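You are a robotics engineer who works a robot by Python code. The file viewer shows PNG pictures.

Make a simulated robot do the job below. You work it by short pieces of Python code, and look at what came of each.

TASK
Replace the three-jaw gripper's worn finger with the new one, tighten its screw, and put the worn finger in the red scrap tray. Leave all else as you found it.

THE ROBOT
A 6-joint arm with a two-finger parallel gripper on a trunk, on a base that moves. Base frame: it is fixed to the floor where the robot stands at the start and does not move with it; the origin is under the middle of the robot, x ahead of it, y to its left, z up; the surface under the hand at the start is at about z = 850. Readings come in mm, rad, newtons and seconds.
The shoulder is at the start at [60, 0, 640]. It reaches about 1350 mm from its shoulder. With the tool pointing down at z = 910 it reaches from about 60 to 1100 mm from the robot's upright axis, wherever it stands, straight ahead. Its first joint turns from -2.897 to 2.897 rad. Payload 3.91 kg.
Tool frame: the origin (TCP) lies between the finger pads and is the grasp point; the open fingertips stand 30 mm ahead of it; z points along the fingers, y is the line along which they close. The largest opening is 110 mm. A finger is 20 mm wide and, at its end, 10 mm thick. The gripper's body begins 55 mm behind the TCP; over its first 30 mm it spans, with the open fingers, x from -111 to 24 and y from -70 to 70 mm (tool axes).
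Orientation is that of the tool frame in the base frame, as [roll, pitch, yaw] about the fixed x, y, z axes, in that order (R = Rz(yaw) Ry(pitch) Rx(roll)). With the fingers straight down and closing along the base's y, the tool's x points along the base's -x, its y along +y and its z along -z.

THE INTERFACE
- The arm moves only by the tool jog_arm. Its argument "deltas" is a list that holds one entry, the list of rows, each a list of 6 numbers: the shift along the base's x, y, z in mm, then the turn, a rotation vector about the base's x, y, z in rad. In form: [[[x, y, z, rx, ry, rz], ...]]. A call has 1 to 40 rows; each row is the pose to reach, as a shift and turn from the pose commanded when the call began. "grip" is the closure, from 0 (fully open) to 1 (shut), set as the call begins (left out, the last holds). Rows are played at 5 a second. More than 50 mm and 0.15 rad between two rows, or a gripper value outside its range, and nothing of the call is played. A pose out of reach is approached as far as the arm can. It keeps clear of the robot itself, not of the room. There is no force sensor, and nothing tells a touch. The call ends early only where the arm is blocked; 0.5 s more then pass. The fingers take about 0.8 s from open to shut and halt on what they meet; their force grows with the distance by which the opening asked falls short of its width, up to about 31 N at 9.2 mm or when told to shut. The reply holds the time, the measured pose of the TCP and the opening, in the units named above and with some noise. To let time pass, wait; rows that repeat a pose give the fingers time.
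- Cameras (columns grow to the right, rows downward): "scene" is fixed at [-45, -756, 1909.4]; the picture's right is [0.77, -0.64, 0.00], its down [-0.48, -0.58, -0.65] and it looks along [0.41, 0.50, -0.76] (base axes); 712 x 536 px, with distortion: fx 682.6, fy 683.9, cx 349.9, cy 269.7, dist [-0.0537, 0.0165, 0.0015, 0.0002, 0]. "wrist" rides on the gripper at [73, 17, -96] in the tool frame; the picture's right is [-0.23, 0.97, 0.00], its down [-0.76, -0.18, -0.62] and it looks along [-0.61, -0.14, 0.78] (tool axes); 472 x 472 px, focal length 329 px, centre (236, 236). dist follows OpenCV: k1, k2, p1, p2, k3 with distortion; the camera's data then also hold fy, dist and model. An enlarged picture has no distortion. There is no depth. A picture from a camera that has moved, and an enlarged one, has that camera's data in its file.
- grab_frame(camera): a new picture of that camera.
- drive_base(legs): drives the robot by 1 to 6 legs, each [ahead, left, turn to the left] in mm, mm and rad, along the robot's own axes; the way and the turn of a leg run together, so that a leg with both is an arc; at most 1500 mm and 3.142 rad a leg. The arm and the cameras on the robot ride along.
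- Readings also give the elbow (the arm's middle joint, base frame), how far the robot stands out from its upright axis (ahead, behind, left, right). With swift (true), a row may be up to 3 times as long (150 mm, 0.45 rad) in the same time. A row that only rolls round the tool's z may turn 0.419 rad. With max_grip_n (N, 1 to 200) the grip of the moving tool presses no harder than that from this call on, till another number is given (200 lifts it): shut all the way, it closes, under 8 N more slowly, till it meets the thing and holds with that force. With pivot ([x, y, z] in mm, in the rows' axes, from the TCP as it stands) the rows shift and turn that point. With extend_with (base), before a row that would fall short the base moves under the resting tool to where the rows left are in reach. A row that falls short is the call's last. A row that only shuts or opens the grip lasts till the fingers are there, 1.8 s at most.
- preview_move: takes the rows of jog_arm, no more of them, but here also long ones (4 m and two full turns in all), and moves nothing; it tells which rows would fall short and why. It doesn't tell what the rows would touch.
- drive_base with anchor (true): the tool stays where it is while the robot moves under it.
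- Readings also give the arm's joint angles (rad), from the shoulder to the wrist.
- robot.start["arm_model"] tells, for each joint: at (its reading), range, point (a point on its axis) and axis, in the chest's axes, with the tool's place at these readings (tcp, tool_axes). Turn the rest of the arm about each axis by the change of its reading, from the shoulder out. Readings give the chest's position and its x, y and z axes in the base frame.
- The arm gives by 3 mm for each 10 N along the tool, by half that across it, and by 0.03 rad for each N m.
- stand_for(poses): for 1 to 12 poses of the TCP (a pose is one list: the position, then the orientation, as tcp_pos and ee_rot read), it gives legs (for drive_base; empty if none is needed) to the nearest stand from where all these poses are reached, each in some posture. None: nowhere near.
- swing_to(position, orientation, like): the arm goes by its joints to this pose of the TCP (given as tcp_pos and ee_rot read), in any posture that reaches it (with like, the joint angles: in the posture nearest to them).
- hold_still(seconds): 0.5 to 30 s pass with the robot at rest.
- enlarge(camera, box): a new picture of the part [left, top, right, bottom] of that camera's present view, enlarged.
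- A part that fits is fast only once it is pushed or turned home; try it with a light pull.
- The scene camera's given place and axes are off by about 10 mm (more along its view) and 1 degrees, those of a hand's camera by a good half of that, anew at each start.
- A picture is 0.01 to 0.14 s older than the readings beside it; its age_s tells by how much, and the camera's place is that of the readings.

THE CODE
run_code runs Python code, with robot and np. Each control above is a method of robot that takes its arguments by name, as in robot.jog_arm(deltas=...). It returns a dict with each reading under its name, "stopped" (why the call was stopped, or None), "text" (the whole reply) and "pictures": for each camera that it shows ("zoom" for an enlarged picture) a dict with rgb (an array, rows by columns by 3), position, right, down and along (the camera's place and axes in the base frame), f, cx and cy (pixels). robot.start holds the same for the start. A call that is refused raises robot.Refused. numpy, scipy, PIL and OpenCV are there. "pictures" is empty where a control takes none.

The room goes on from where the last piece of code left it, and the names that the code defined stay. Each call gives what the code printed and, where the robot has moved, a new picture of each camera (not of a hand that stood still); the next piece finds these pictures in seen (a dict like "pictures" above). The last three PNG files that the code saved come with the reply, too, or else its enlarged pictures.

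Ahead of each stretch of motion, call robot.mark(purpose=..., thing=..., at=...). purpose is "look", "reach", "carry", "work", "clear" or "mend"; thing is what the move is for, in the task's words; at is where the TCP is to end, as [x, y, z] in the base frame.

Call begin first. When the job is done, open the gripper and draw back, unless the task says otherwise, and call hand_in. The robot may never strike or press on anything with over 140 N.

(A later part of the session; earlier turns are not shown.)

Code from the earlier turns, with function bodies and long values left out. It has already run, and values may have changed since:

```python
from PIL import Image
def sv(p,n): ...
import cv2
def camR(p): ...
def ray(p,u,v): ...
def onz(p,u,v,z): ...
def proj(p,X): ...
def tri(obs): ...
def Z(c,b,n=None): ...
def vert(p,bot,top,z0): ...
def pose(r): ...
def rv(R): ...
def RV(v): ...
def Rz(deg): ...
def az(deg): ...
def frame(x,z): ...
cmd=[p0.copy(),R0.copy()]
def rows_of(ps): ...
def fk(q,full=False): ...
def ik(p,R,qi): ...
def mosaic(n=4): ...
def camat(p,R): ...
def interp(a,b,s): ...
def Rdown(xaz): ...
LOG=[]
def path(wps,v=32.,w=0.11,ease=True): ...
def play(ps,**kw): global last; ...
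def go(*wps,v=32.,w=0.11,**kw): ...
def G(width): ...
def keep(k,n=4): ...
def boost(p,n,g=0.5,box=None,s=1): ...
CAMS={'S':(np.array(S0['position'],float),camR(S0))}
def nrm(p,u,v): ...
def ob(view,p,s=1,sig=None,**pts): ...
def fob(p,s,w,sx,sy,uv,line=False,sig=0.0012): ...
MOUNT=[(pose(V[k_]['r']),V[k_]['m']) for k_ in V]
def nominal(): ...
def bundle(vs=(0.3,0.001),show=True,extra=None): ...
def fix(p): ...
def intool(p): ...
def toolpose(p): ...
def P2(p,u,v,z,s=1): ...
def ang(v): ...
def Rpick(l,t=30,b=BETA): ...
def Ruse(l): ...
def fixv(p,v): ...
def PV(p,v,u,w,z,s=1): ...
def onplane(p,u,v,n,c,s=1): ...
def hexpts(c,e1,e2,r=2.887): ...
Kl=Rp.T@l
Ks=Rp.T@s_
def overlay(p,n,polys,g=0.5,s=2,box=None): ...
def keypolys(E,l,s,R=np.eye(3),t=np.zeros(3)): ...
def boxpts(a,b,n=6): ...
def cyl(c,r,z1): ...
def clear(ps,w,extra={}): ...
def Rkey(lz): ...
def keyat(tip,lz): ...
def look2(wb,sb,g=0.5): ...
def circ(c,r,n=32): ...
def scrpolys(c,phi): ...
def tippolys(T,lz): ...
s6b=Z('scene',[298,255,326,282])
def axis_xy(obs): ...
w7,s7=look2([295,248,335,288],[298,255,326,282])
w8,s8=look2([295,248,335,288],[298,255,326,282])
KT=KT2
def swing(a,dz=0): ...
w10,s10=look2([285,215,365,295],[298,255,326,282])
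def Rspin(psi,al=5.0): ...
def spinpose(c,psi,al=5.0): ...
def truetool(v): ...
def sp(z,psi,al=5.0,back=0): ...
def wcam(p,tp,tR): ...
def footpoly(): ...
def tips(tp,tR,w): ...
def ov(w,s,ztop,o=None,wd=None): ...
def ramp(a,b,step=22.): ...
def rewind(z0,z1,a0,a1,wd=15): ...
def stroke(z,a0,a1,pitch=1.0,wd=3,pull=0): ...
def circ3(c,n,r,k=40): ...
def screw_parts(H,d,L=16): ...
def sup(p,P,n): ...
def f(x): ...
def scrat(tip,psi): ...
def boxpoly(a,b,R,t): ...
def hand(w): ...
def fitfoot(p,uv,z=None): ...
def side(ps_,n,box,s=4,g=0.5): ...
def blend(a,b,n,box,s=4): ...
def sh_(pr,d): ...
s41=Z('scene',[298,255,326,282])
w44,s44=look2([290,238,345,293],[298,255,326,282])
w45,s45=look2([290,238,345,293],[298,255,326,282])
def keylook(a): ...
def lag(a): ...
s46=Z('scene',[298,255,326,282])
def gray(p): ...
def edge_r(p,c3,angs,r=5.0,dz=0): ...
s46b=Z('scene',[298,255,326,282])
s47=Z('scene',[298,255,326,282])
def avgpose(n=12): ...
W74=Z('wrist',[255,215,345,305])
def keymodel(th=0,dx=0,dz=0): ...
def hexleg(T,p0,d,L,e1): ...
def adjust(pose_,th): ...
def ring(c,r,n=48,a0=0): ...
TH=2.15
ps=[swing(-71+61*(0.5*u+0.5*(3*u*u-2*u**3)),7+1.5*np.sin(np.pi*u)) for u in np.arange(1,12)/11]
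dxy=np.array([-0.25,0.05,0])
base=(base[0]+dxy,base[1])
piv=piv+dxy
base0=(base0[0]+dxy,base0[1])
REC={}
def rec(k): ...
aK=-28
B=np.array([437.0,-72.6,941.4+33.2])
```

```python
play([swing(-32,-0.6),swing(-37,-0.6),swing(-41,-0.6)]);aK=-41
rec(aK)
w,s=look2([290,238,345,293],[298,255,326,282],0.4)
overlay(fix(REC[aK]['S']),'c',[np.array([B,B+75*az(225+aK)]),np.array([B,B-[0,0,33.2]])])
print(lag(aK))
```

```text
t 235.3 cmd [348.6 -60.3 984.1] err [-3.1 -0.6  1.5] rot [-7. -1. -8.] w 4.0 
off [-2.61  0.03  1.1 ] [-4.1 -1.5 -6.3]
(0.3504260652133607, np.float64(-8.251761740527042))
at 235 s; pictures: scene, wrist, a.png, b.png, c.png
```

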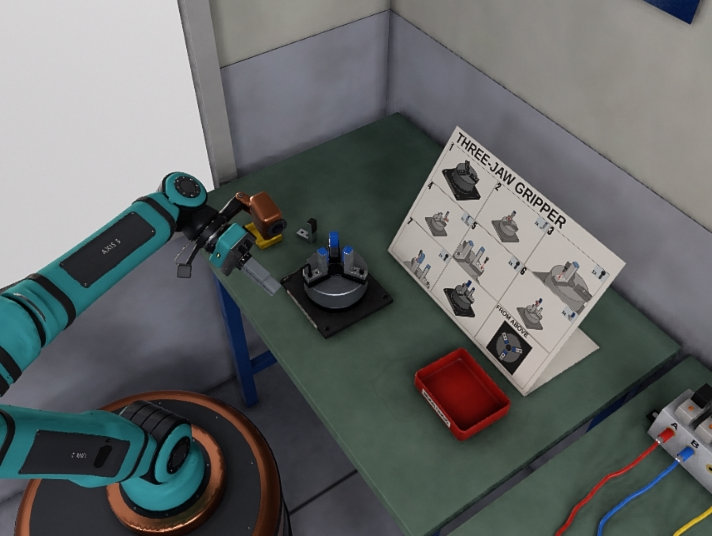

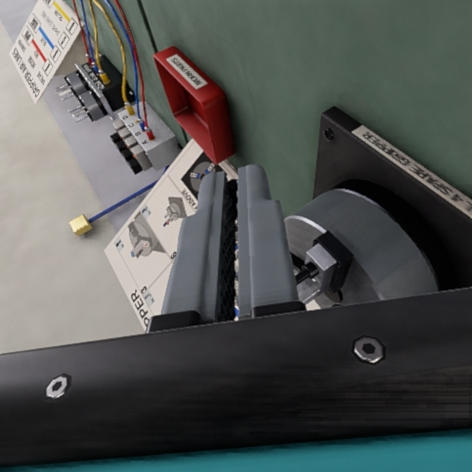

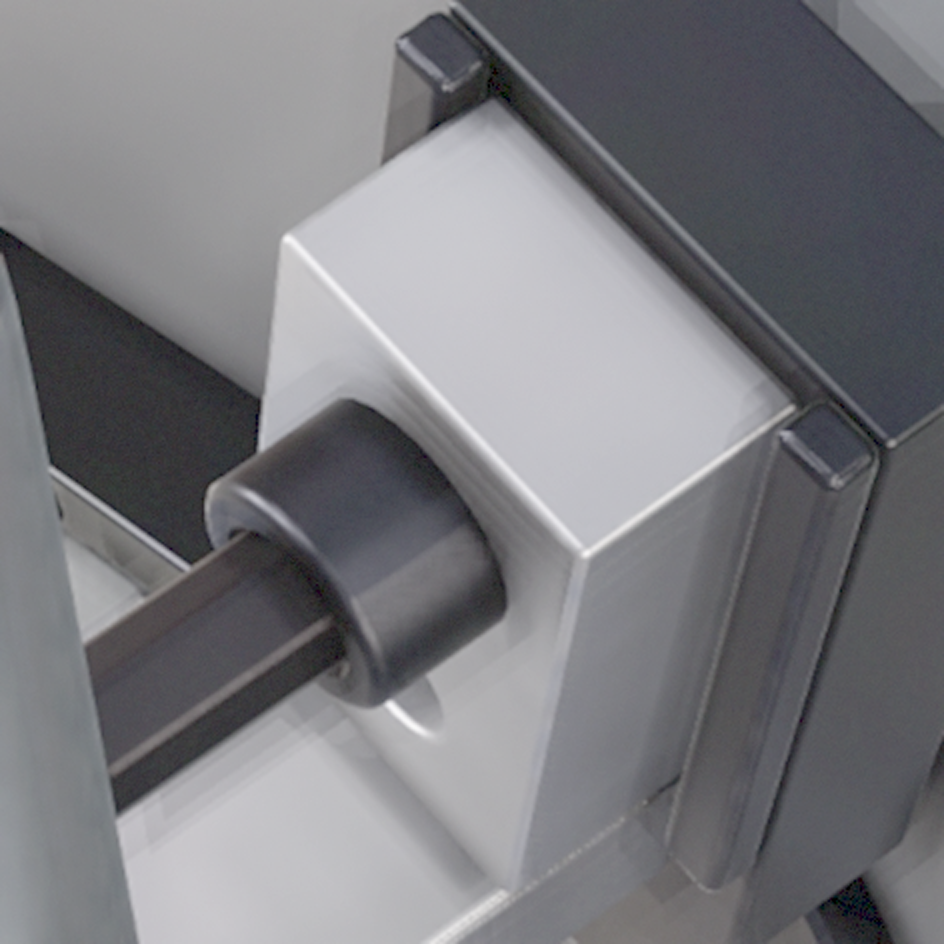

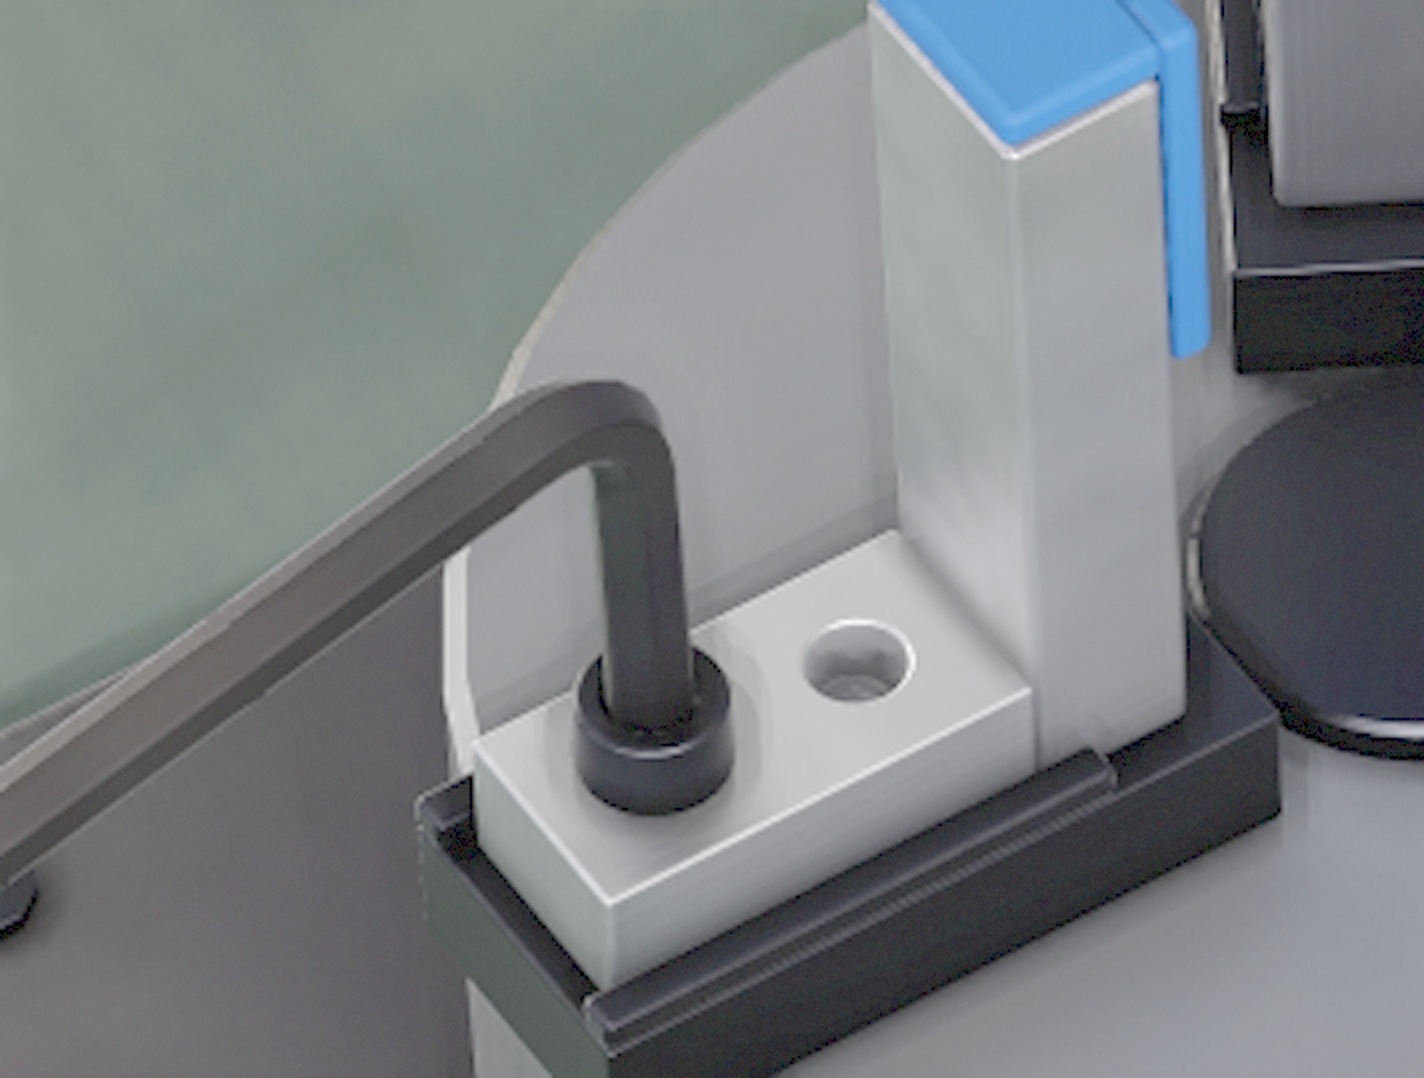

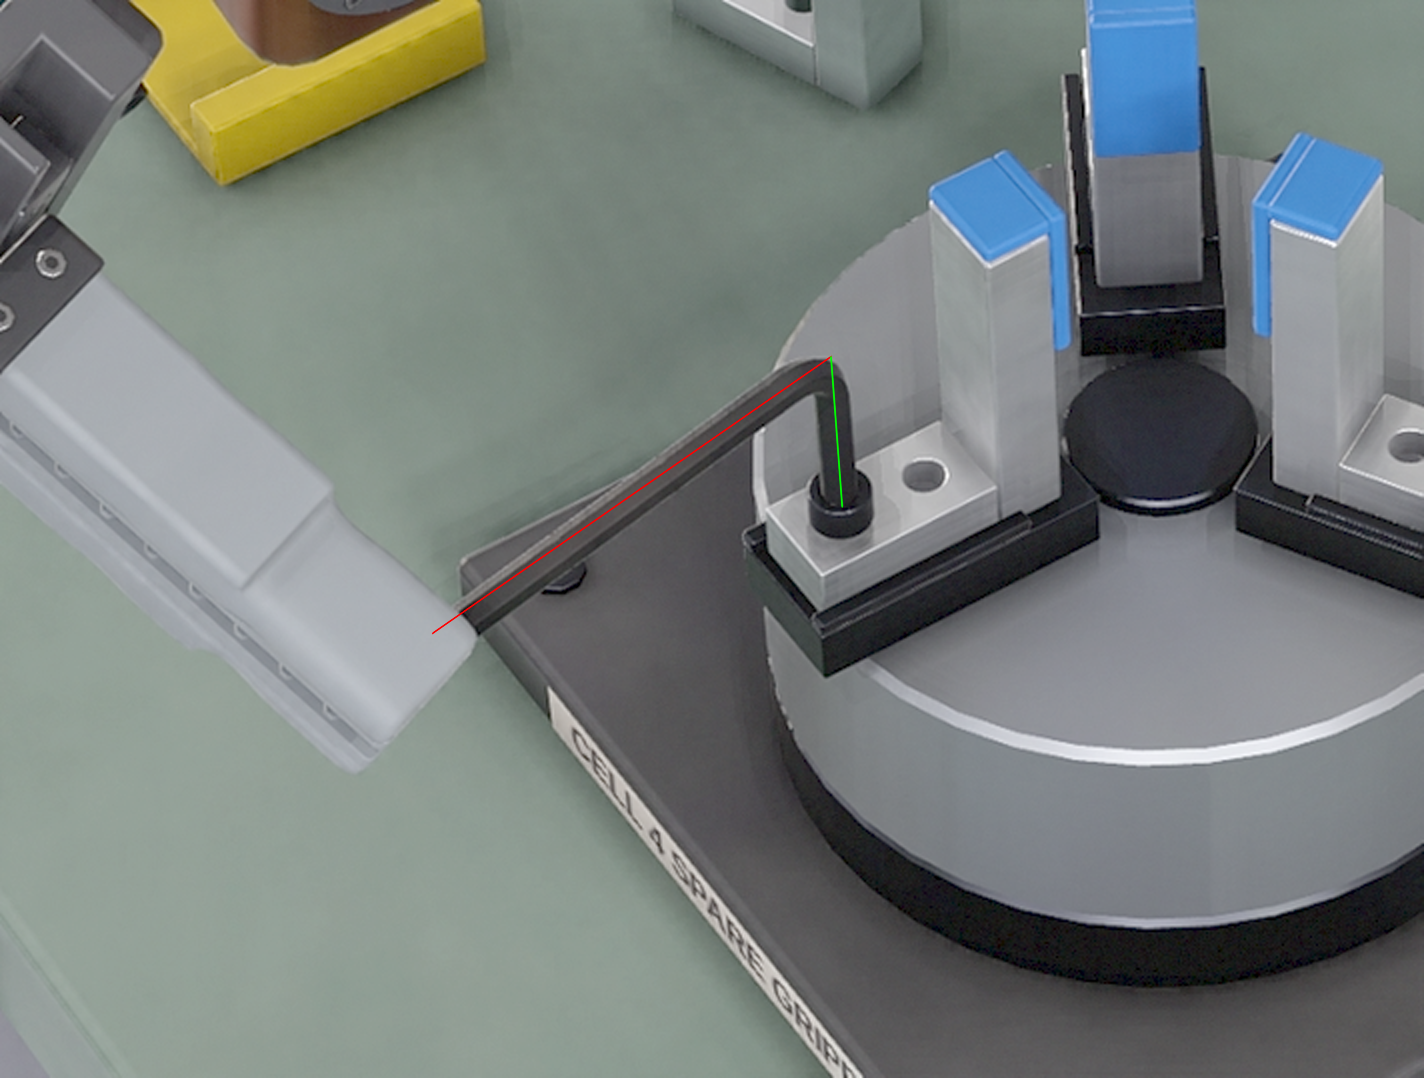

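```python
def ispic(x): return isinstance(x,dict) and 'rgb' in x and 'position' in x
allp={}
for k,v in list(globals().items()):
    if ispic(v): allp[k]=v
    elif isinstance(v,dict):
        for k2,v2 in v.items():
            if ispic(v2): allp[f'{k}[{k2}]']=v2
            elif isinstance(v2,dict):
                for k3,v3 in v2.items():
                    if ispic(v3): allp[f'{k}[{k2}][{k3}]']=v3
for k,v in allp.items():
    if np.linalg.norm(np.array(v['position'])-CAMS['S'][0])<1:
        uv=proj(fix(v),np.array([437,-72.6,945.1]));h,w_=v['rgb'].shape[:2]
        if 0<uv[0]<w_ and 0<uv[1]<h: print(k,round(v['f']),uv.round(0))
for i,(po,w_) in enumerate(MOUNT): print(i,po[0].round(0),round(w_['f']))
```

```text
Traceback (most recent call last):
  File "code97", line 6, in <module>
    for k2,v2 in v.items():
                 ~~~~~~~^^
RuntimeError: dictionary changed size during iteration
at 235 s; pictures: none, as the robot has not moved
```

```python
allp=None;_t=[]
for k,v in list(globals().items()):
    if ispic(v): _t.append((k,v))
    elif isinstance(v,dict) and not k.startswith('_'):
        for k2,v2 in list(v.items()):
            if ispic(v2): _t.append((f'{k}[{k2}]',v2))
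            elif isinstance(v2,dict):
                for k3,v3 in list(v2.items()):
                    if ispic(v3): _t.append((f'{k}[{k2}][{k3}]',v3))
for k,v in _t:
    if np.linalg.norm(np.array(v['position'])-CAMS['S'][0])<1:
        uv=proj(fix(v),np.array([437,-72.6,945.1]));h,w_=v['rgb'].shape[:2]
        if 0<uv[0]<w_ and 0<uv[1]<h: print(k,round(v['f']),uv.round(0))
for i,(po,w_) in enumerate(MOUNT): print(i,po[0].round(0),round(w_['f']))
import os;print(os.listdir('.'))
```

```text
seen[scene] 683 [310. 274.]
S0 683 [310. 274.]
sG 2831 [253. 243.]
sF 6139 [222. 348.]
f2 10480 [265. 326.]
V[1][scene] 683 [310. 274.]
V[2][scene] 683 [310. 274.]
V[12][scene] 683 [310. 274.]
s 10480 [327. 349.]
s_ 8197 [333. 344.]
SL 5665 [482. 321.]
s6 6690 [308. 408.]
s6b 10480 [327. 349.]
s7 10480 [327. 349.]
s8 10480 [327. 349.]
s9 8197 [357. 344.]
s10 10480 [327. 349.]
s12 5259 [300. 452.]
sk2 5672 [357. 238.]
s13 8197 [333. 344.]
s14 8197 [333. 344.]
s15 8197 [333. 344.]
s16 8197 [333. 344.]
s17 8197 [333. 344.]
s19 7361 [336. 417.]
SEAT[s] 8197 [333. 344.]
s26 8197 [333. 344.]
sh 3677 [222. 532.]
s31 8197 [333. 344.]
s32 8197 [333. 344.]
s33 8197 [333. 344.]
s34 8197 [333. 344.]
s38 8197 [333. 344.]
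s40 8197 [333. 344.]
s41 10480 [327. 349.]
s44 10480 [327. 349.]
s45 10480 [327. 349.]
sk0 5672 [357. 238.]
sk1 5672 [357. 238.]
sk3 5672 [357. 238.]
s46 10480 [327. 349.]
s46b 10480 [327. 349.]
sk4 5672 [357. 238.]
s47 10480 [327. 349.]
S67 5665 [482. 321.]
S74 5665 [482. 321.]
SU 5665 [482. 321.]
SL2 5665 [482. 321.]
REC[in][S] 4332 [421. 245.]
REC[in][H] 10480 [327. 349.]
REC[-28][S] 4332 [421. 245.]
REC[-28][H] 10480 [327. 349.]
REC[-41][S] 4332 [421. 245.]
REC[-41][H] 10480 [327. 349.]
v[seen[scene]] 683 [310. 274.]
v[S0] 683 [310. 274.]
v[sG] 2831 [253. 243.]
v[sF] 6139 [222. 348.]
v[f2] 10480 [265. 326.]
v[V[1][scene]] 683 [310. 274.]
v[V[2][scene]] 683 [310. 274.]
v[V[12][scene]] 683 [310. 274.]
v[s] 10480 [327. 349.]
v[s_] 8197 [333. 344.]
v[SL] 5665 [482. 321.]
v[s6] 6690 [308. 408.]
v[s6b] 10480 [327. 349.]
v[s7] 10480 [327. 349.]
v[s8] 10480 [327. 349.]
v[s9] 8197 [357. 344.]
v[s10] 10480 [327. 349.]
v[s12] 5259 [300. 452.]
v[sk2] 5672 [357. 238.]
v[s13] 8197 [333. 344.]
v[s14] 8197 [333. 344.]
v[s15] 8197 [333. 344.]
v[s16] 8197 [333. 344.]
v[s17] 8197 [333. 344.]
v[s19] 7361 [336. 417.]
v[SEAT[s]] 8197 [333. 344.]
v[s26] 8197 [333. 344.]
v[sh] 3677 [222. 532.]
v[s31] 8197 [333. 344.]
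v[s32] 8197 [333. 344.]
v[s33] 8197 [333. 344.]
v[s34] 8197 [333. 344.]
v[s38] 8197 [333. 344.]
v[s40] 8197 [333. 344.]
v[s41] 10480 [327. 349.]
v[s44] 10480 [327. 349.]
v[s45] 10480 [327. 349.]
v[sk0] 5672 [357. 238.]
v[sk1] 5672 [357. 238.]
v[sk3] 5672 [357. 238.]
v[s46] 10480 [327. 349.]
v[s46b] 10480 [327. 349.]
v[sk4] 5672 [357. 238.]
v[s47] 10480 [327. 349.]
v[S67] 5665 [482. 321.]
v[S74] 5665 [482. 321.]
v[SU] 5665 [482. 321.]
v[SL2] 5665 [482. 321.]
v[REC[in][S]] 4332 [421. 245.]
v[REC[in][H]] 10480 [327. 349.]
v[REC[-28][S]] 4332 [421. 245.]
v[REC[-28][H]] 10480 [327. 349.]
v[REC[-41][S]] 4332 [421. 245.]
v[REC[-41][H]] 10480 [327. 349.]
v[allp[seen[scene]]] 683 [310. 274.]
v2 683 [310. 274.]
v3 10480 [327. 349.]
0 [ 588.   87. 1159.] 1318
1 [ 453.   77. 1066.] 1318
2 [429. 213. 926.] 1318
3 [452. 204. 887.] 1296
4 [448. 198. 946.] 1296
5 [347. -60. 998.] 1944
6 [348. -59. 990.] 3887
7 [347. -59. 988.] 3887
8 [348. -60. 986.] 3887
9 [347. -84. 985.] 2592
10 [ 381. -142.  986.] 2592
11 [ 400. -157. 1001.] 1944
12 [455. 204. 886.] 1037
13 [ 431.  -72. 1003.] 1296
14 [434. -73. 970.] 1555
15 [434. -73. 971.] 2592
16 [434. -73. 971.] 2592
17 [434. -73. 972.] 2592
18 [434. -73. 972.] 2592
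19 [432. -72. 996.] 1944
20 [588. 149. 911.] 1944
21 [588. 148. 896.] 1944
22 [ 463.  -76. 1028.] 972
23 [464. -76. 999.] 972
24 [538.  54. 907.] 972
25 [566. 134. 949.] 972
26 [ 464.  -76. 1000.] 972
27 [464. -75. 987.] 972
28 [437. -72. 974.] 1944
29 [434. -72. 972.] 2592
30 [434. -73. 972.] 2592
31 [434. -73. 972.] 2592
32 [455. 206. 886.] 1296
33 [ 360. -121.  992.] 2827
34 [ 360. -121.  986.] 2827
35 [ 354. -107.  992.] 2827
36 [ 352. -108.  988.] 2827
37 [345. -82. 985.] 2827
38 [346. -61. 986.] 2827
['now.json', '.link', '.new', 'a.png', '.mark', 'c.png', '.shown', 'printed.txt', 'pics', 'm.png', 'b.png']
at 235 s; pictures: none, as the robot has not moved
```

```python
seq=[('s6b',s6b),('s7',s7),('s8',s8),('s10',s10),('s41',s41),('s44',s44),('s45',s45),('s46',s46),('s46b',s46b),('s47',s47),('in',REC['in']['H']),('-28',REC[-28]['H']),('-41',REC[-41]['H'])]
tiles=[]
for n,p in seq:
    g=np.asarray(p['rgb']).astype(float).mean(2)
    prof=g[360:415,322:333].mean(1)
    seg=prof[8:22];i=np.argmax(seg)+8
    wv=np.clip(prof[i-4:i+5]-0.5*(prof[i-4]+prof[i+4]),0,None);pk=360+i-4+(wv*np.arange(9)).sum()/max(wv.sum(),1e-9)
    lo=prof[38:41].mean();hi=prof[51:55].mean();be=360+41+np.sum(1-(prof[41:51]-lo)/(hi-lo))
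    # foot's front corner highlight as a reference
    ref=g[425:455,335:345].mean(1);j=np.argmax(ref);wv=np.clip(ref[j-2:j+3]-max(ref[j-3],ref[j+3]),0,None);rp=425+j-2+(wv*np.arange(5)).sum()/wv.sum()
    print(n,'rim',round(pk,2),'bottom',round(be,2),'foot edge',round(rp,2))
    t=(255*(np.asarray(p['rgb'])[300:430,265:390]/255.)**0.4).astype('uint8');t=cv2.resize(t,None,fx=2.4,fy=2.4,interpolation=cv2.INTER_CUBIC).copy();cv2.putText(t,n,(4,20),0,0.7,(255,0,0),2);tiles.append(t)
while len(tiles)%5: tiles.append(tiles[0]*0)
Image.fromarray(np.vstack([np.hstack(tiles[i:i+5]) for i in range(0,len(tiles),5)])).save('a.png')
print('px per mm of height',proj(fix(s47),np.array([437,-72.6,944.1]))-proj(fix(s47),np.array([437,-72.6,945.1])))
```

```text
s6b rim 375.38 bottom 409.38 foot edge 429.84
s7 rim 375.55 bottom 409.37 foot edge 429.86
s8 rim 375.8 bottom 409.32 foot edge 429.49
s10 rim 375.19 bottom 406.64 foot edge 447.0
s41 rim 376.08 bottom 409.61 foot edge 429.94
s44 rim 376.16 bottom 409.57 foot edge 429.88
s45 rim 376.28 bottom 409.46 foot edge 429.76
s46 rim 376.49 bottom 409.82 foot edge 432.79
s46b rim 376.51 bottom 409.81 foot edge 432.79
s47 rim 376.56 bottom 409.77 foot edge 433.06
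in rim 376.54 bottom 409.64 foot edge 432.57
-28 rim 376.61 bottom 409.7 foot edge 432.97
-41 rim 376.68 bottom 409.69 foot edge 433.04
px per mm of height [0.403 5.389]
at 235 s; pictures: a.png
```

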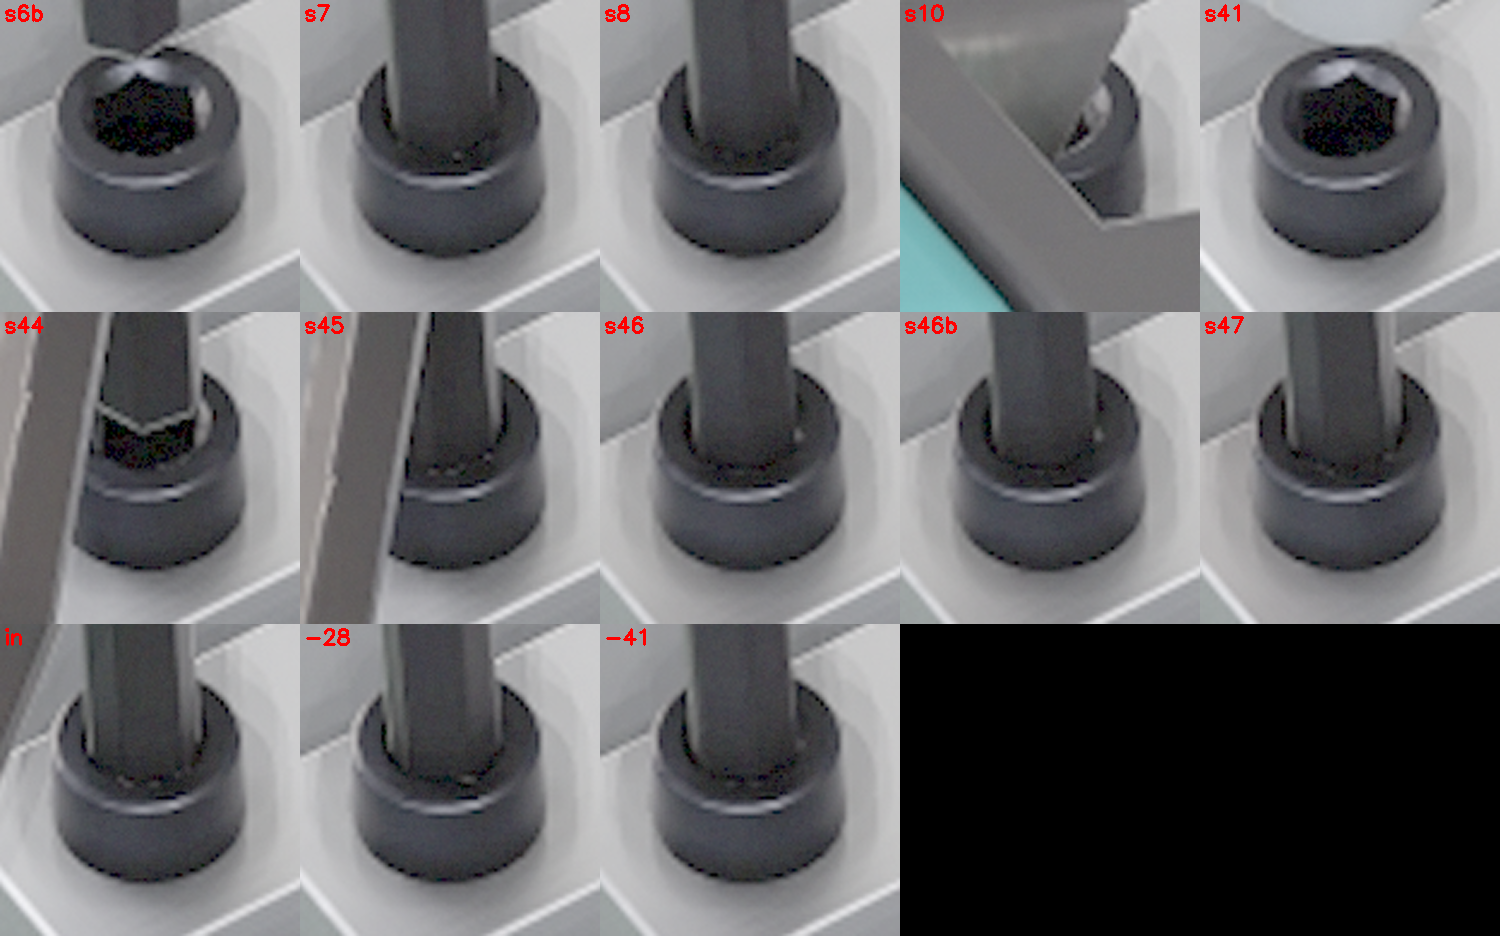

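```python
C0=np.array([437.0,-72.6,0])
for i,(c,R,p,Rm,w_) in enumerate(LOG):
    if 983<c[2]<993 and 60<np.linalg.norm((c-C0)[:2])<110:
        lz=np.degrees(np.arctan2(*(R@Kl)[[1,0]]))%360
        e=p-c;r_=rv(Rm@R.T)*1e3
        print(i,'z',round(c[2],1),'leg',round(lz,1),'tang',round(e@az(lz+90),1),'rad',round(e@az(lz),1),'dz',round(e[2],1),'| roll',round(r_@az(lz),1),'pitch',round(r_@az(lz+90),1),'yaw',round(r_[2],1),w_)
def warp(p,box=(285,235,345,295),n=400):
    T=intool(p);f0=329*n/(box[2]-box[0]);cx0=(236-box[0])*n/(box[2]-box[0]);cy0=(236-box[1])*n/(box[2]-box[0])
    u,v=np.meshgrid(np.arange(n)+.5,np.arange(n)+.5)
    U=((u-cx0)/f0*p['f']+p['cx']-.5).astype('float32');V=((v-cy0)/f0*p['f']+p['cy']-.5).astype('float32')
    return cv2.remap((255*(np.asarray(p['rgb'])/255.)**0.45).astype('uint8'),U,V,cv2.INTER_CUBIC)
tiles=[]
for n,p in [(str(i),MOUNT[i][1]) for i in (6,7,8,9,10,33,34)]+[('74',W74)]+[(str(i),MOUNT[i][1]) for i in (35,36,37,38)]:
    t=warp(p).copy();cv2.putText(t,n,(4,20),0,0.7,(255,0,0),2)
    D,T=keymodel(0)
    uv=proj(dict(intool(p),f=329*400/60,cx=(236-285)*400/60,cy=(236-235)*400/60),np.array([KT,KT-22*Ks]));cv2.line(t,tuple(map(int,uv[0])),tuple(map(int,uv[1])),(0,255,0),1,cv2.LINE_AA)
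    tiles.append(t)
Image.fromarray(np.vstack([np.hstack(tiles[i:i+4]) for i in range(0,12,4)])).save('a.png')
```

```text
6 z 988.4 leg 184.0 tang -0.8 rad 2.1 dz 1.7 | roll 1.2 pitch 4.3 yaw -2.9 4.0
7 z 987.4 leg 184.0 tang -1.4 rad 2.8 dz 0.8 | roll 1.2 pitch 4.3 yaw -0.9 4.0
8 z 984.1 leg 184.0 tang -1.2 rad 2.3 dz 1.6 | roll 1.2 pitch 4.3 yaw -2.9 4.0
9 z 984.1 leg 199.0 tang -0.7 rad 2.3 dz 0.8 | roll -1.8 pitch 3.8 yaw -3.4 4.0
10 z 984.3 leg 244.0 tang -2.9 rad -2.1 dz 1.3 | roll 3.0 pitch 5.6 yaw -3.3 4.0
93 z 991.6 leg 225.0 tang -3.1 rad 1.2 dz 0.3 | roll -0.5 pitch 2.0 yaw -3.3 3.8
94 z 984.6 leg 225.0 tang -2.7 rad 1.2 dz 1.0 | roll -3.8 pitch 3.5 yaw -2.1 3.8
95 z 984.6 leg 219.0 tang -1.7 rad 1.1 dz 0.6 | roll 2.6 pitch 1.5 yaw 0.1 3.8
96 z 984.6 leg 213.0 tang -1.8 rad 2.0 dz 1.6 | roll 2.3 pitch 3.5 yaw 2.9 3.8
97 z 984.6 leg 207.0 tang -0.2 rad 2.0 dz 0.9 | roll 1.8 pitch 0.3 yaw -0.3 3.8
98 z 984.6 leg 200.0 tang -1.4 rad 3.0 dz 1.3 | roll 1.2 pitch -2.8 yaw -1.1 3.8
99 z 984.6 leg 193.0 tang 0.1 rad 2.6 dz 2.2 | roll -0.6 pitch -4.1 yaw 0.3 3.8
100 z 984.6 leg 186.0 tang -1.1 rad 2.8 dz 0.2 | roll 1.5 pitch -4.8 yaw -1.7 3.8
101 z 984.6 leg 179.0 tang -0.3 rad 2.3 dz 1.4 | roll -0.6 pitch -4.1 yaw -2.4 3.8
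102 z 984.5 leg 172.0 tang -1.1 rad 1.7 dz 2.0 | roll 1.9 pitch -7.7 yaw -7.4 3.8
103 z 984.5 leg 165.0 tang -0.8 rad 3.1 dz 2.2 | roll 1.9 pitch -7.7 yaw -9.4 3.8
104 z 984.5 leg 158.0 tang 0.9 rad 2.7 dz 0.7 | roll 3.2 pitch -2.5 yaw -5.4 3.8
105 z 984.4 leg 151.0 tang -0.1 rad 3.5 dz 1.7 | roll 3.1 pitch -8.6 yaw -8.1 3.8
107 z 985.1 leg 153.5 tang -1.5 rad 3.2 dz 2.7 | roll -1.2 pitch -0.1 yaw -3.5 4.0
108 z 991.7 leg 155.3 tang -0.9 rad 1.3 dz 0.6 | roll -2.5 pitch 0.8 yaw -3.0 4.0
109 z 991.7 leg 216.9 tang -1.8 rad -1.0 dz 0.6 | roll -2.8 pitch -3.9 yaw -2.3 4.0
110 z 985.4 leg 216.9 tang -2.0 rad 0.8 dz 2.8 | roll -3.4 pitch 0.1 yaw -0.3 4.0
111 z 984.3 leg 198.9 tang -0.3 rad 2.8 dz 0.6 | roll 8.0 pitch -2.2 yaw -0.2 4.0
112 z 984.1 leg 185.9 tang 0.2 rad 3.1 dz 1.5 | roll 6.6 pitch 0.5 yaw -8.3 4.0
at 235 s; pictures: a.png
```

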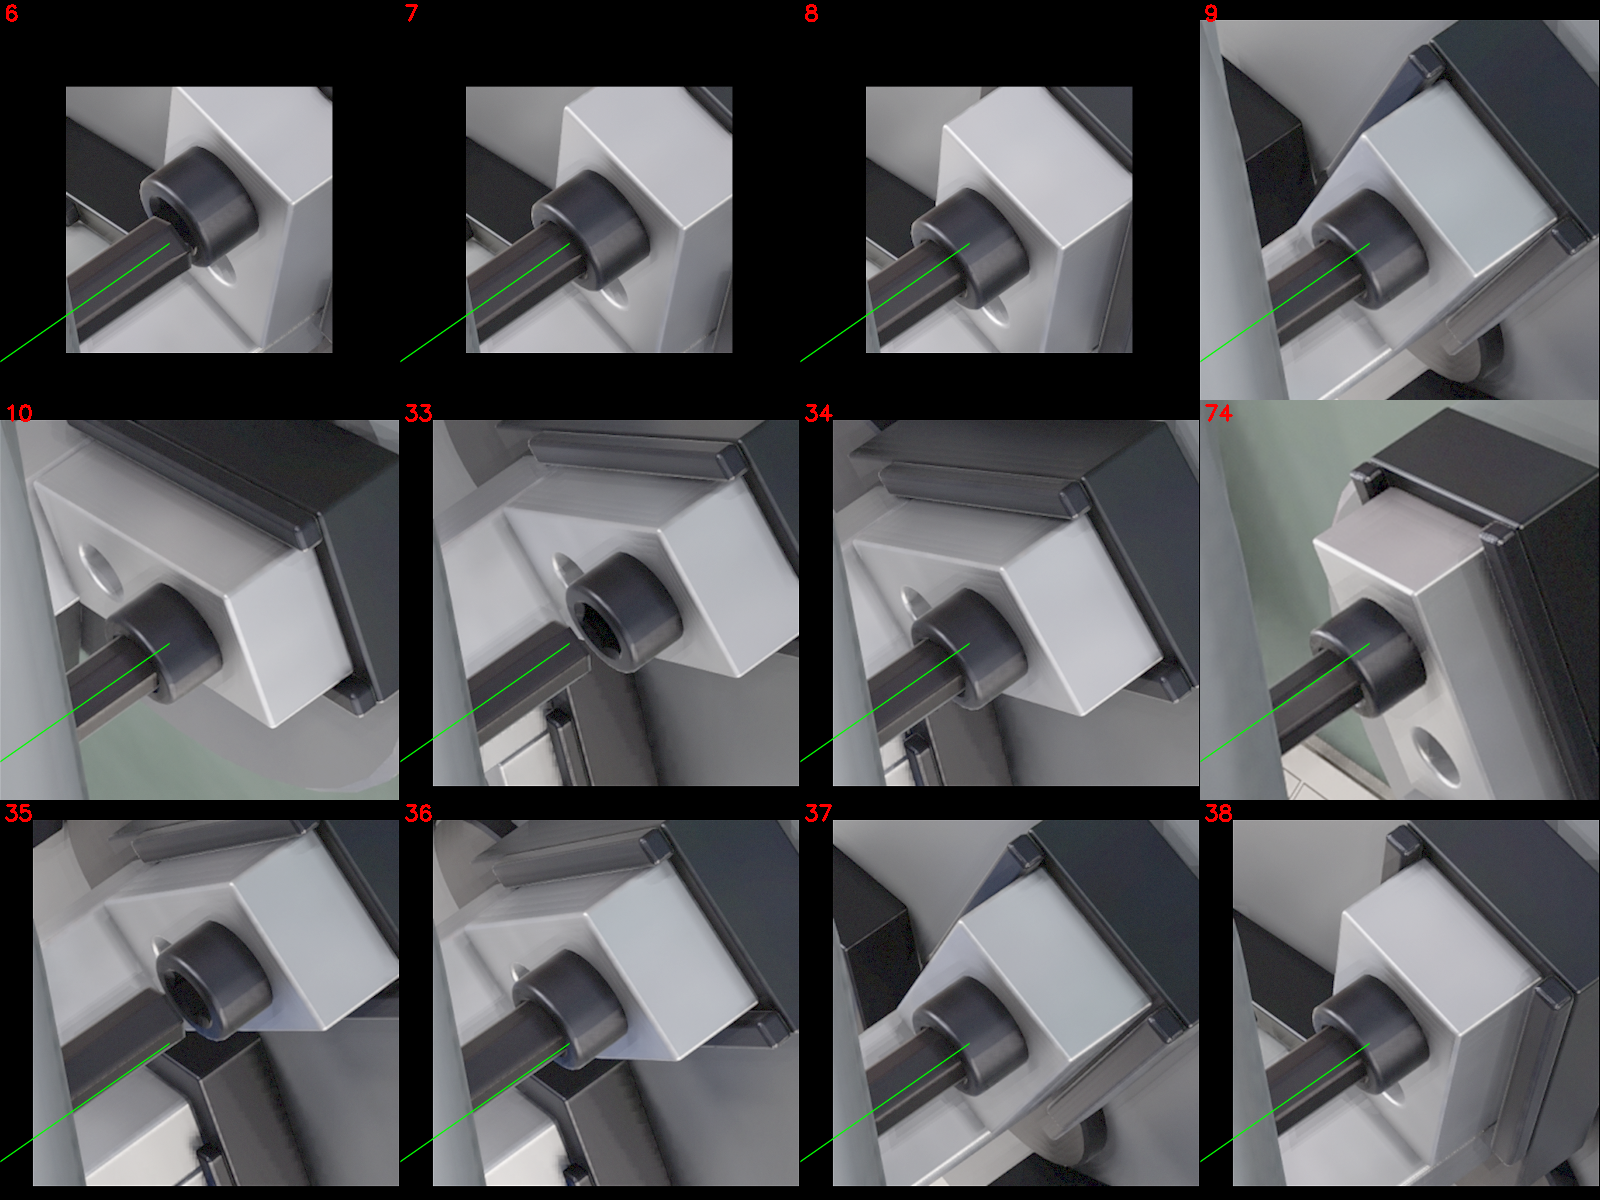

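```python
def report():
    c,R,p,Rm,w_=LOG[-1];lz=np.degrees(np.arctan2(*(R@Kl)[[1,0]]))%360;e=p-c;r_=rv(Rm@R.T)*1e3
    print('leg',round(lz,1),'tang',round(e@az(lz+90),1),'rad',round(e@az(lz),1),'dz',round(e[2],1),'| roll',round(r_@az(lz),1),'pitch',round(r_@az(lz+90),1),'yaw',round(r_[2],1),w_)
def rim(p):
    g=np.asarray(p['rgb']).astype(float).mean(2);prof=g[360:415,322:333].mean(1);i=np.argmax(prof[8:22])+8
    wv=np.clip(prof[i-4:i+5]-0.5*(prof[i-4]+prof[i+4]),0,None);return round(360+i-4+(wv*np.arange(9)).sum()/wv.sum(),2)
play([swing(a,-0.7) for a in (-45,-50,-55,-59)]);aK=-59
rec(aK);report();print([rim(Z('scene',[298,255,326,282])) for i in range(4)])
w,s=look2([290,238,345,293],[298,255,326,282],0.4)
overlay(fix(REC[aK]['S']),'c',[np.array([B,B+75*az(225+aK)]),np.array([B,B-[0,0,33.2]])])
```

```text
t 236.8 cmd [357.3 -33.1 984. ] err [-2.9 -2.   1.9] rot [-4.  2. -6.] w 4.0 
leg 167.9 tang 2.5 rad 2.4 dz 1.9 | roll 3.8 pitch -0.9 yaw -6.0 4.0
[np.float64(376.7), np.float64(376.7), np.float64(376.7), np.float64(376.71)]
off [-2.53  0.24  1.4 ] [-4.7  1.8 -4.4]
at 237 s; pictures: scene, wrist, a.png, b.png, c.png
```

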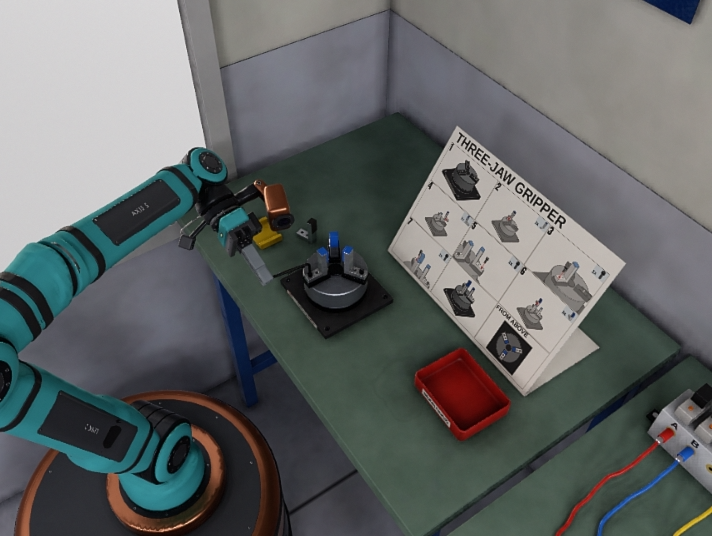

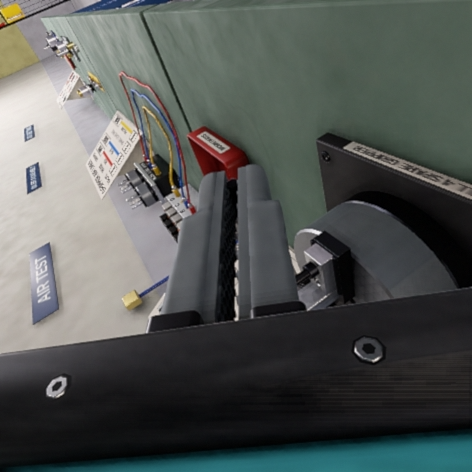

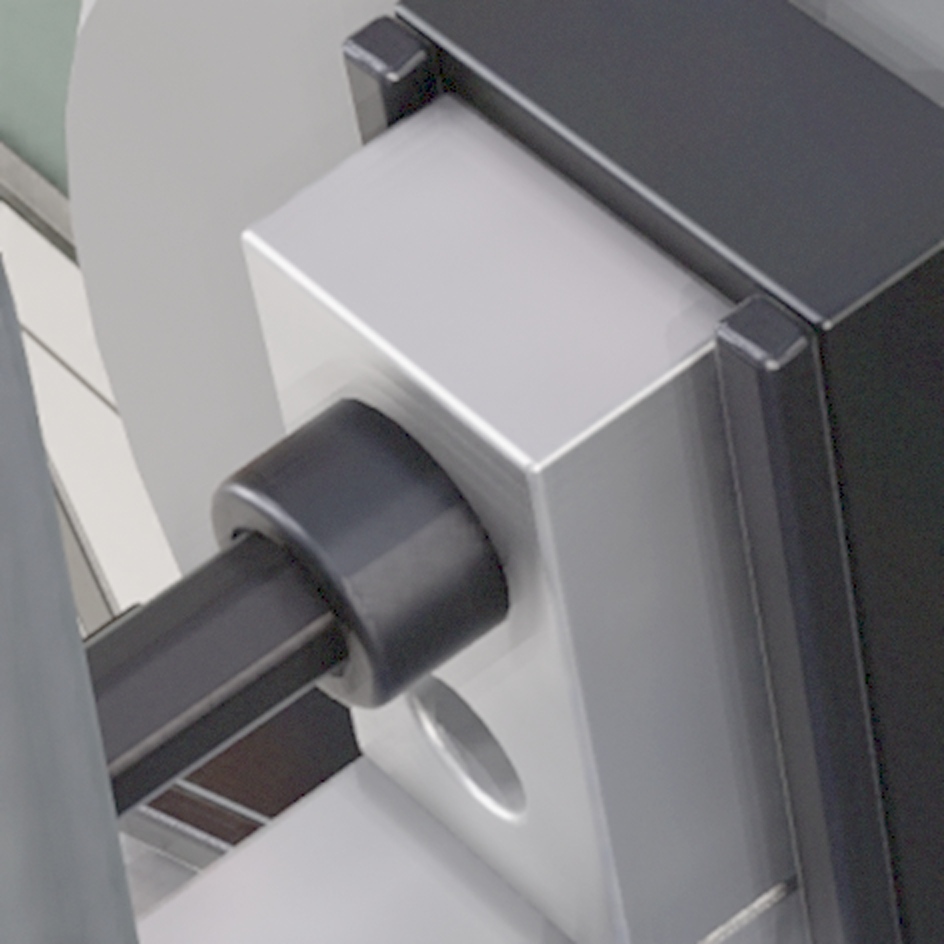

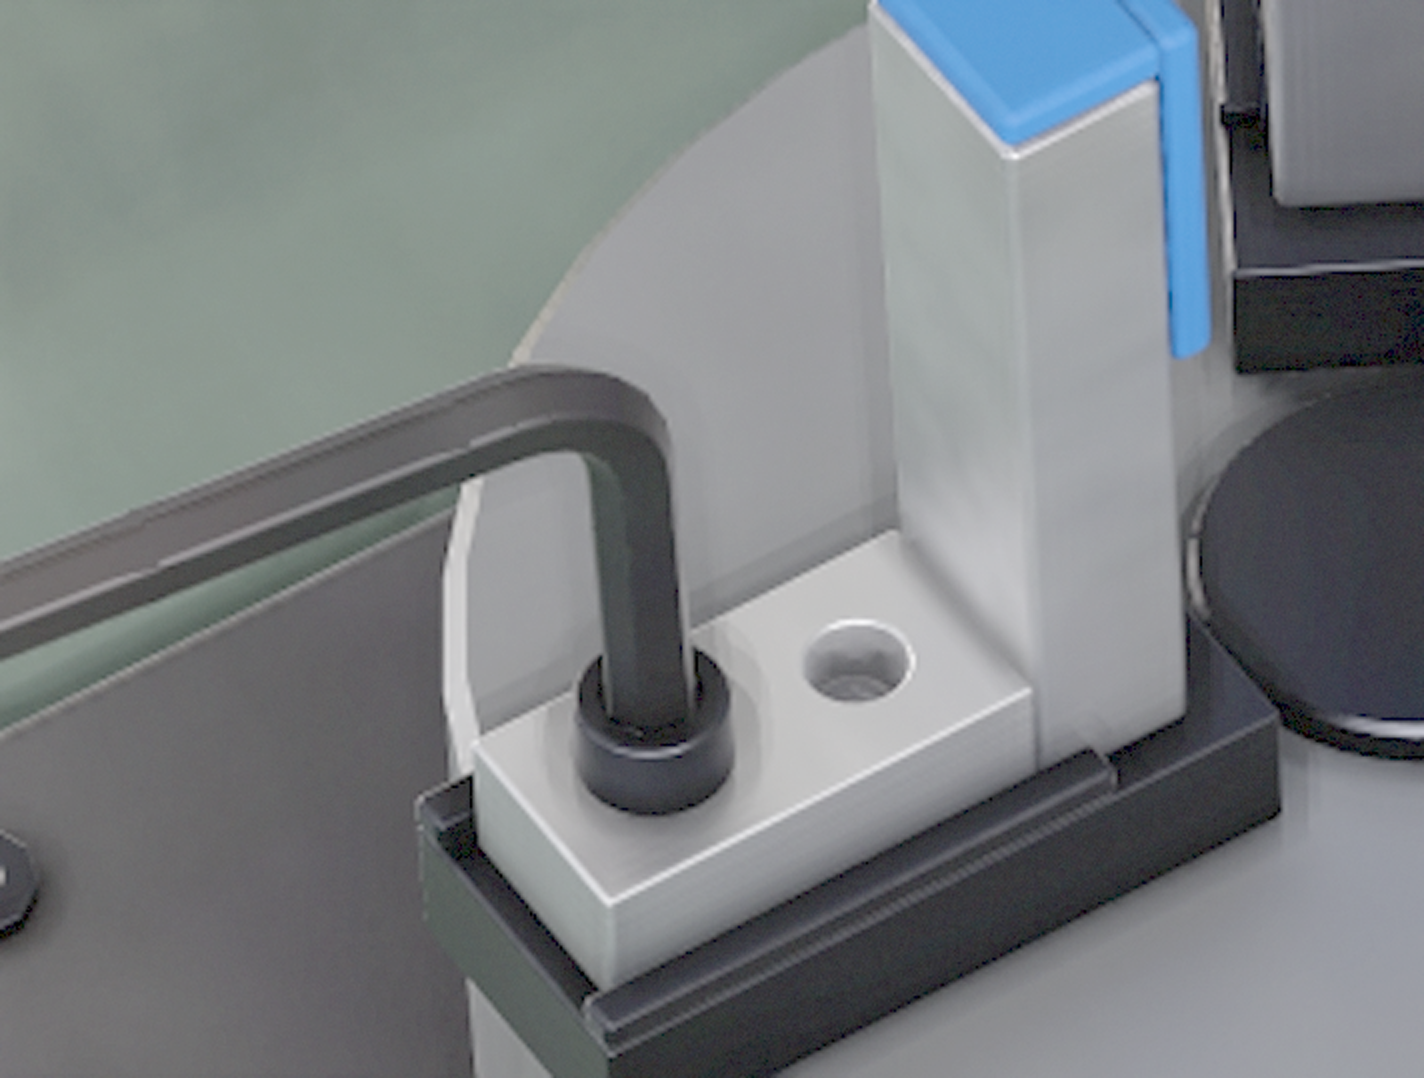

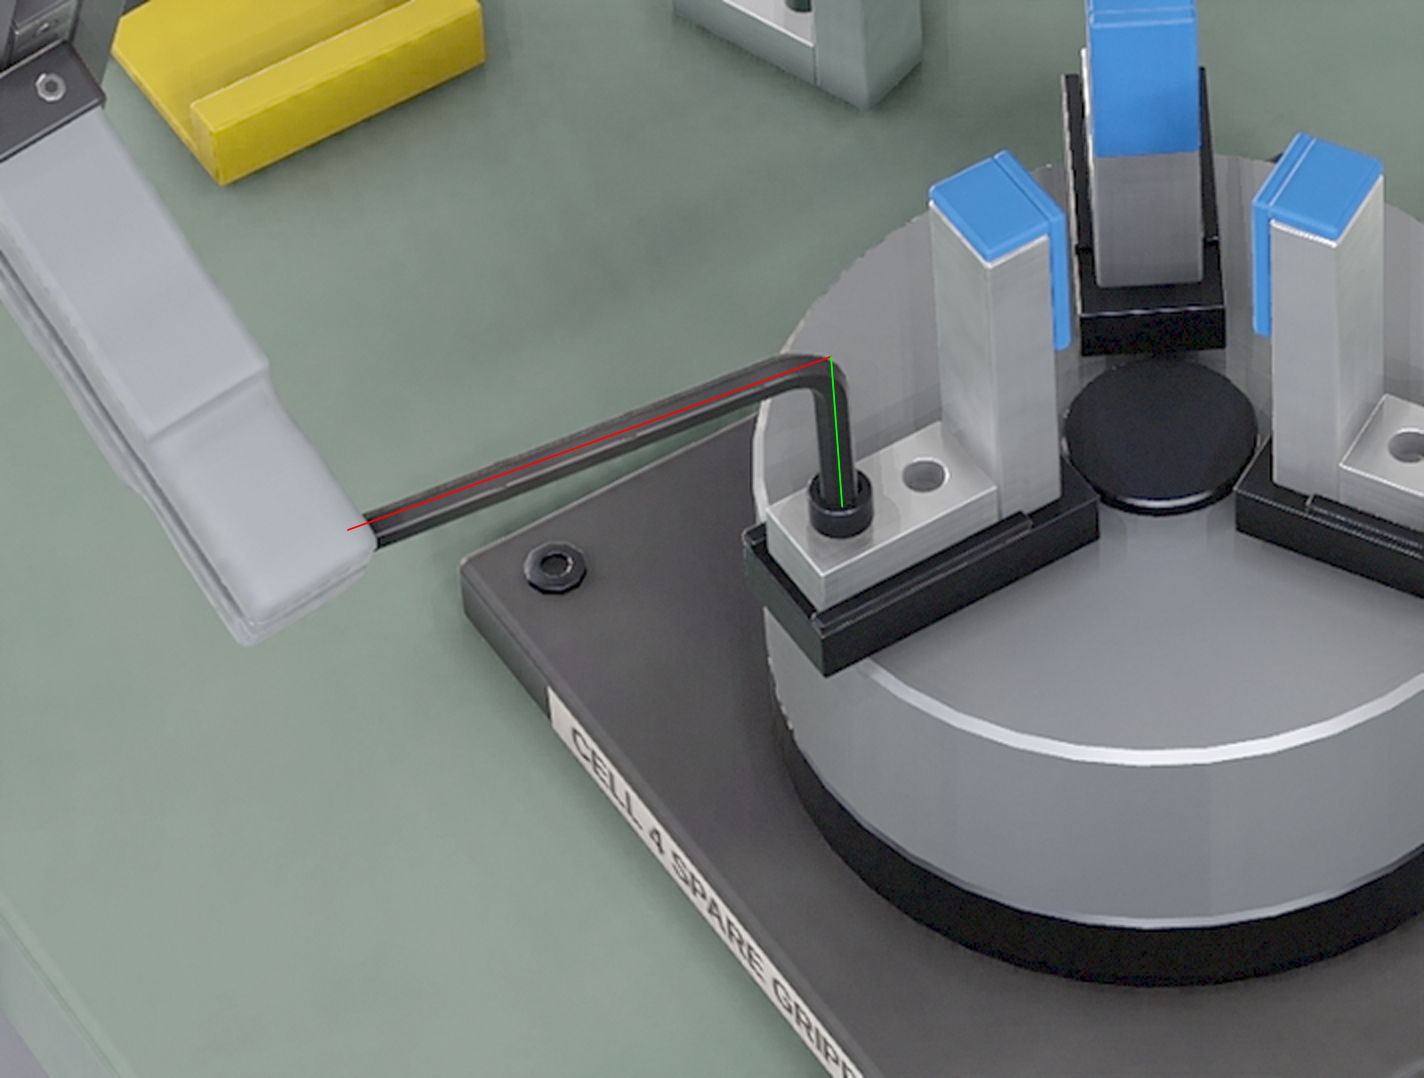

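```python
def rewarp(p,ref=s47):
    h,w_=ref['rgb'].shape[:2];u,v=np.meshgrid(np.arange(w_)+.5,np.arange(h)+.5)
    d=np.stack([(u-ref['cx'])/ref['f'],(v-ref['cy'])/ref['f'],np.ones_like(u)],-1)@camR(ref).T@camR(p)
    U=(d[...,0]/d[...,2]*p['f']+p['cx']-.5).astype('float32');V=(d[...,1]/d[...,2]*p['f']+p['cy']-.5).astype('float32')
    return dict(ref,rgb=cv2.remap(np.asarray(p['rgb']),U,V,cv2.INTER_CUBIC))
names=['sF','f2','s_','s6','s6b','s7','s8','s9','s10','s12','s13','s14','s15','s16','s33','s34','s38','s40','s41','s44','s46','s47']
tiles=[]
for n,p in [(n,globals()[n]) for n in names]+[('-41',REC[-41]['H']),('-59',REC[-59]['H'])]:
    q=rewarp(p)
    try: r_=rim(q)
    except Exception as e: r_=None
    t=(255*(np.asarray(q['rgb'])[300:430,265:390]/255.)**0.4).astype('uint8');t=cv2.resize(t,None,fx=2,fy=2,interpolation=cv2.INTER_CUBIC).copy();cv2.putText(t,f'{n} {r_}',(4,20),0,0.6,(255,0,0),2);tiles.append(t)
Image.fromarray(np.vstack([np.hstack(tiles[i:i+6]) for i in range(0,len(tiles),6)])).save('a.png')
```

```text
at 237 s; pictures: a.png
```

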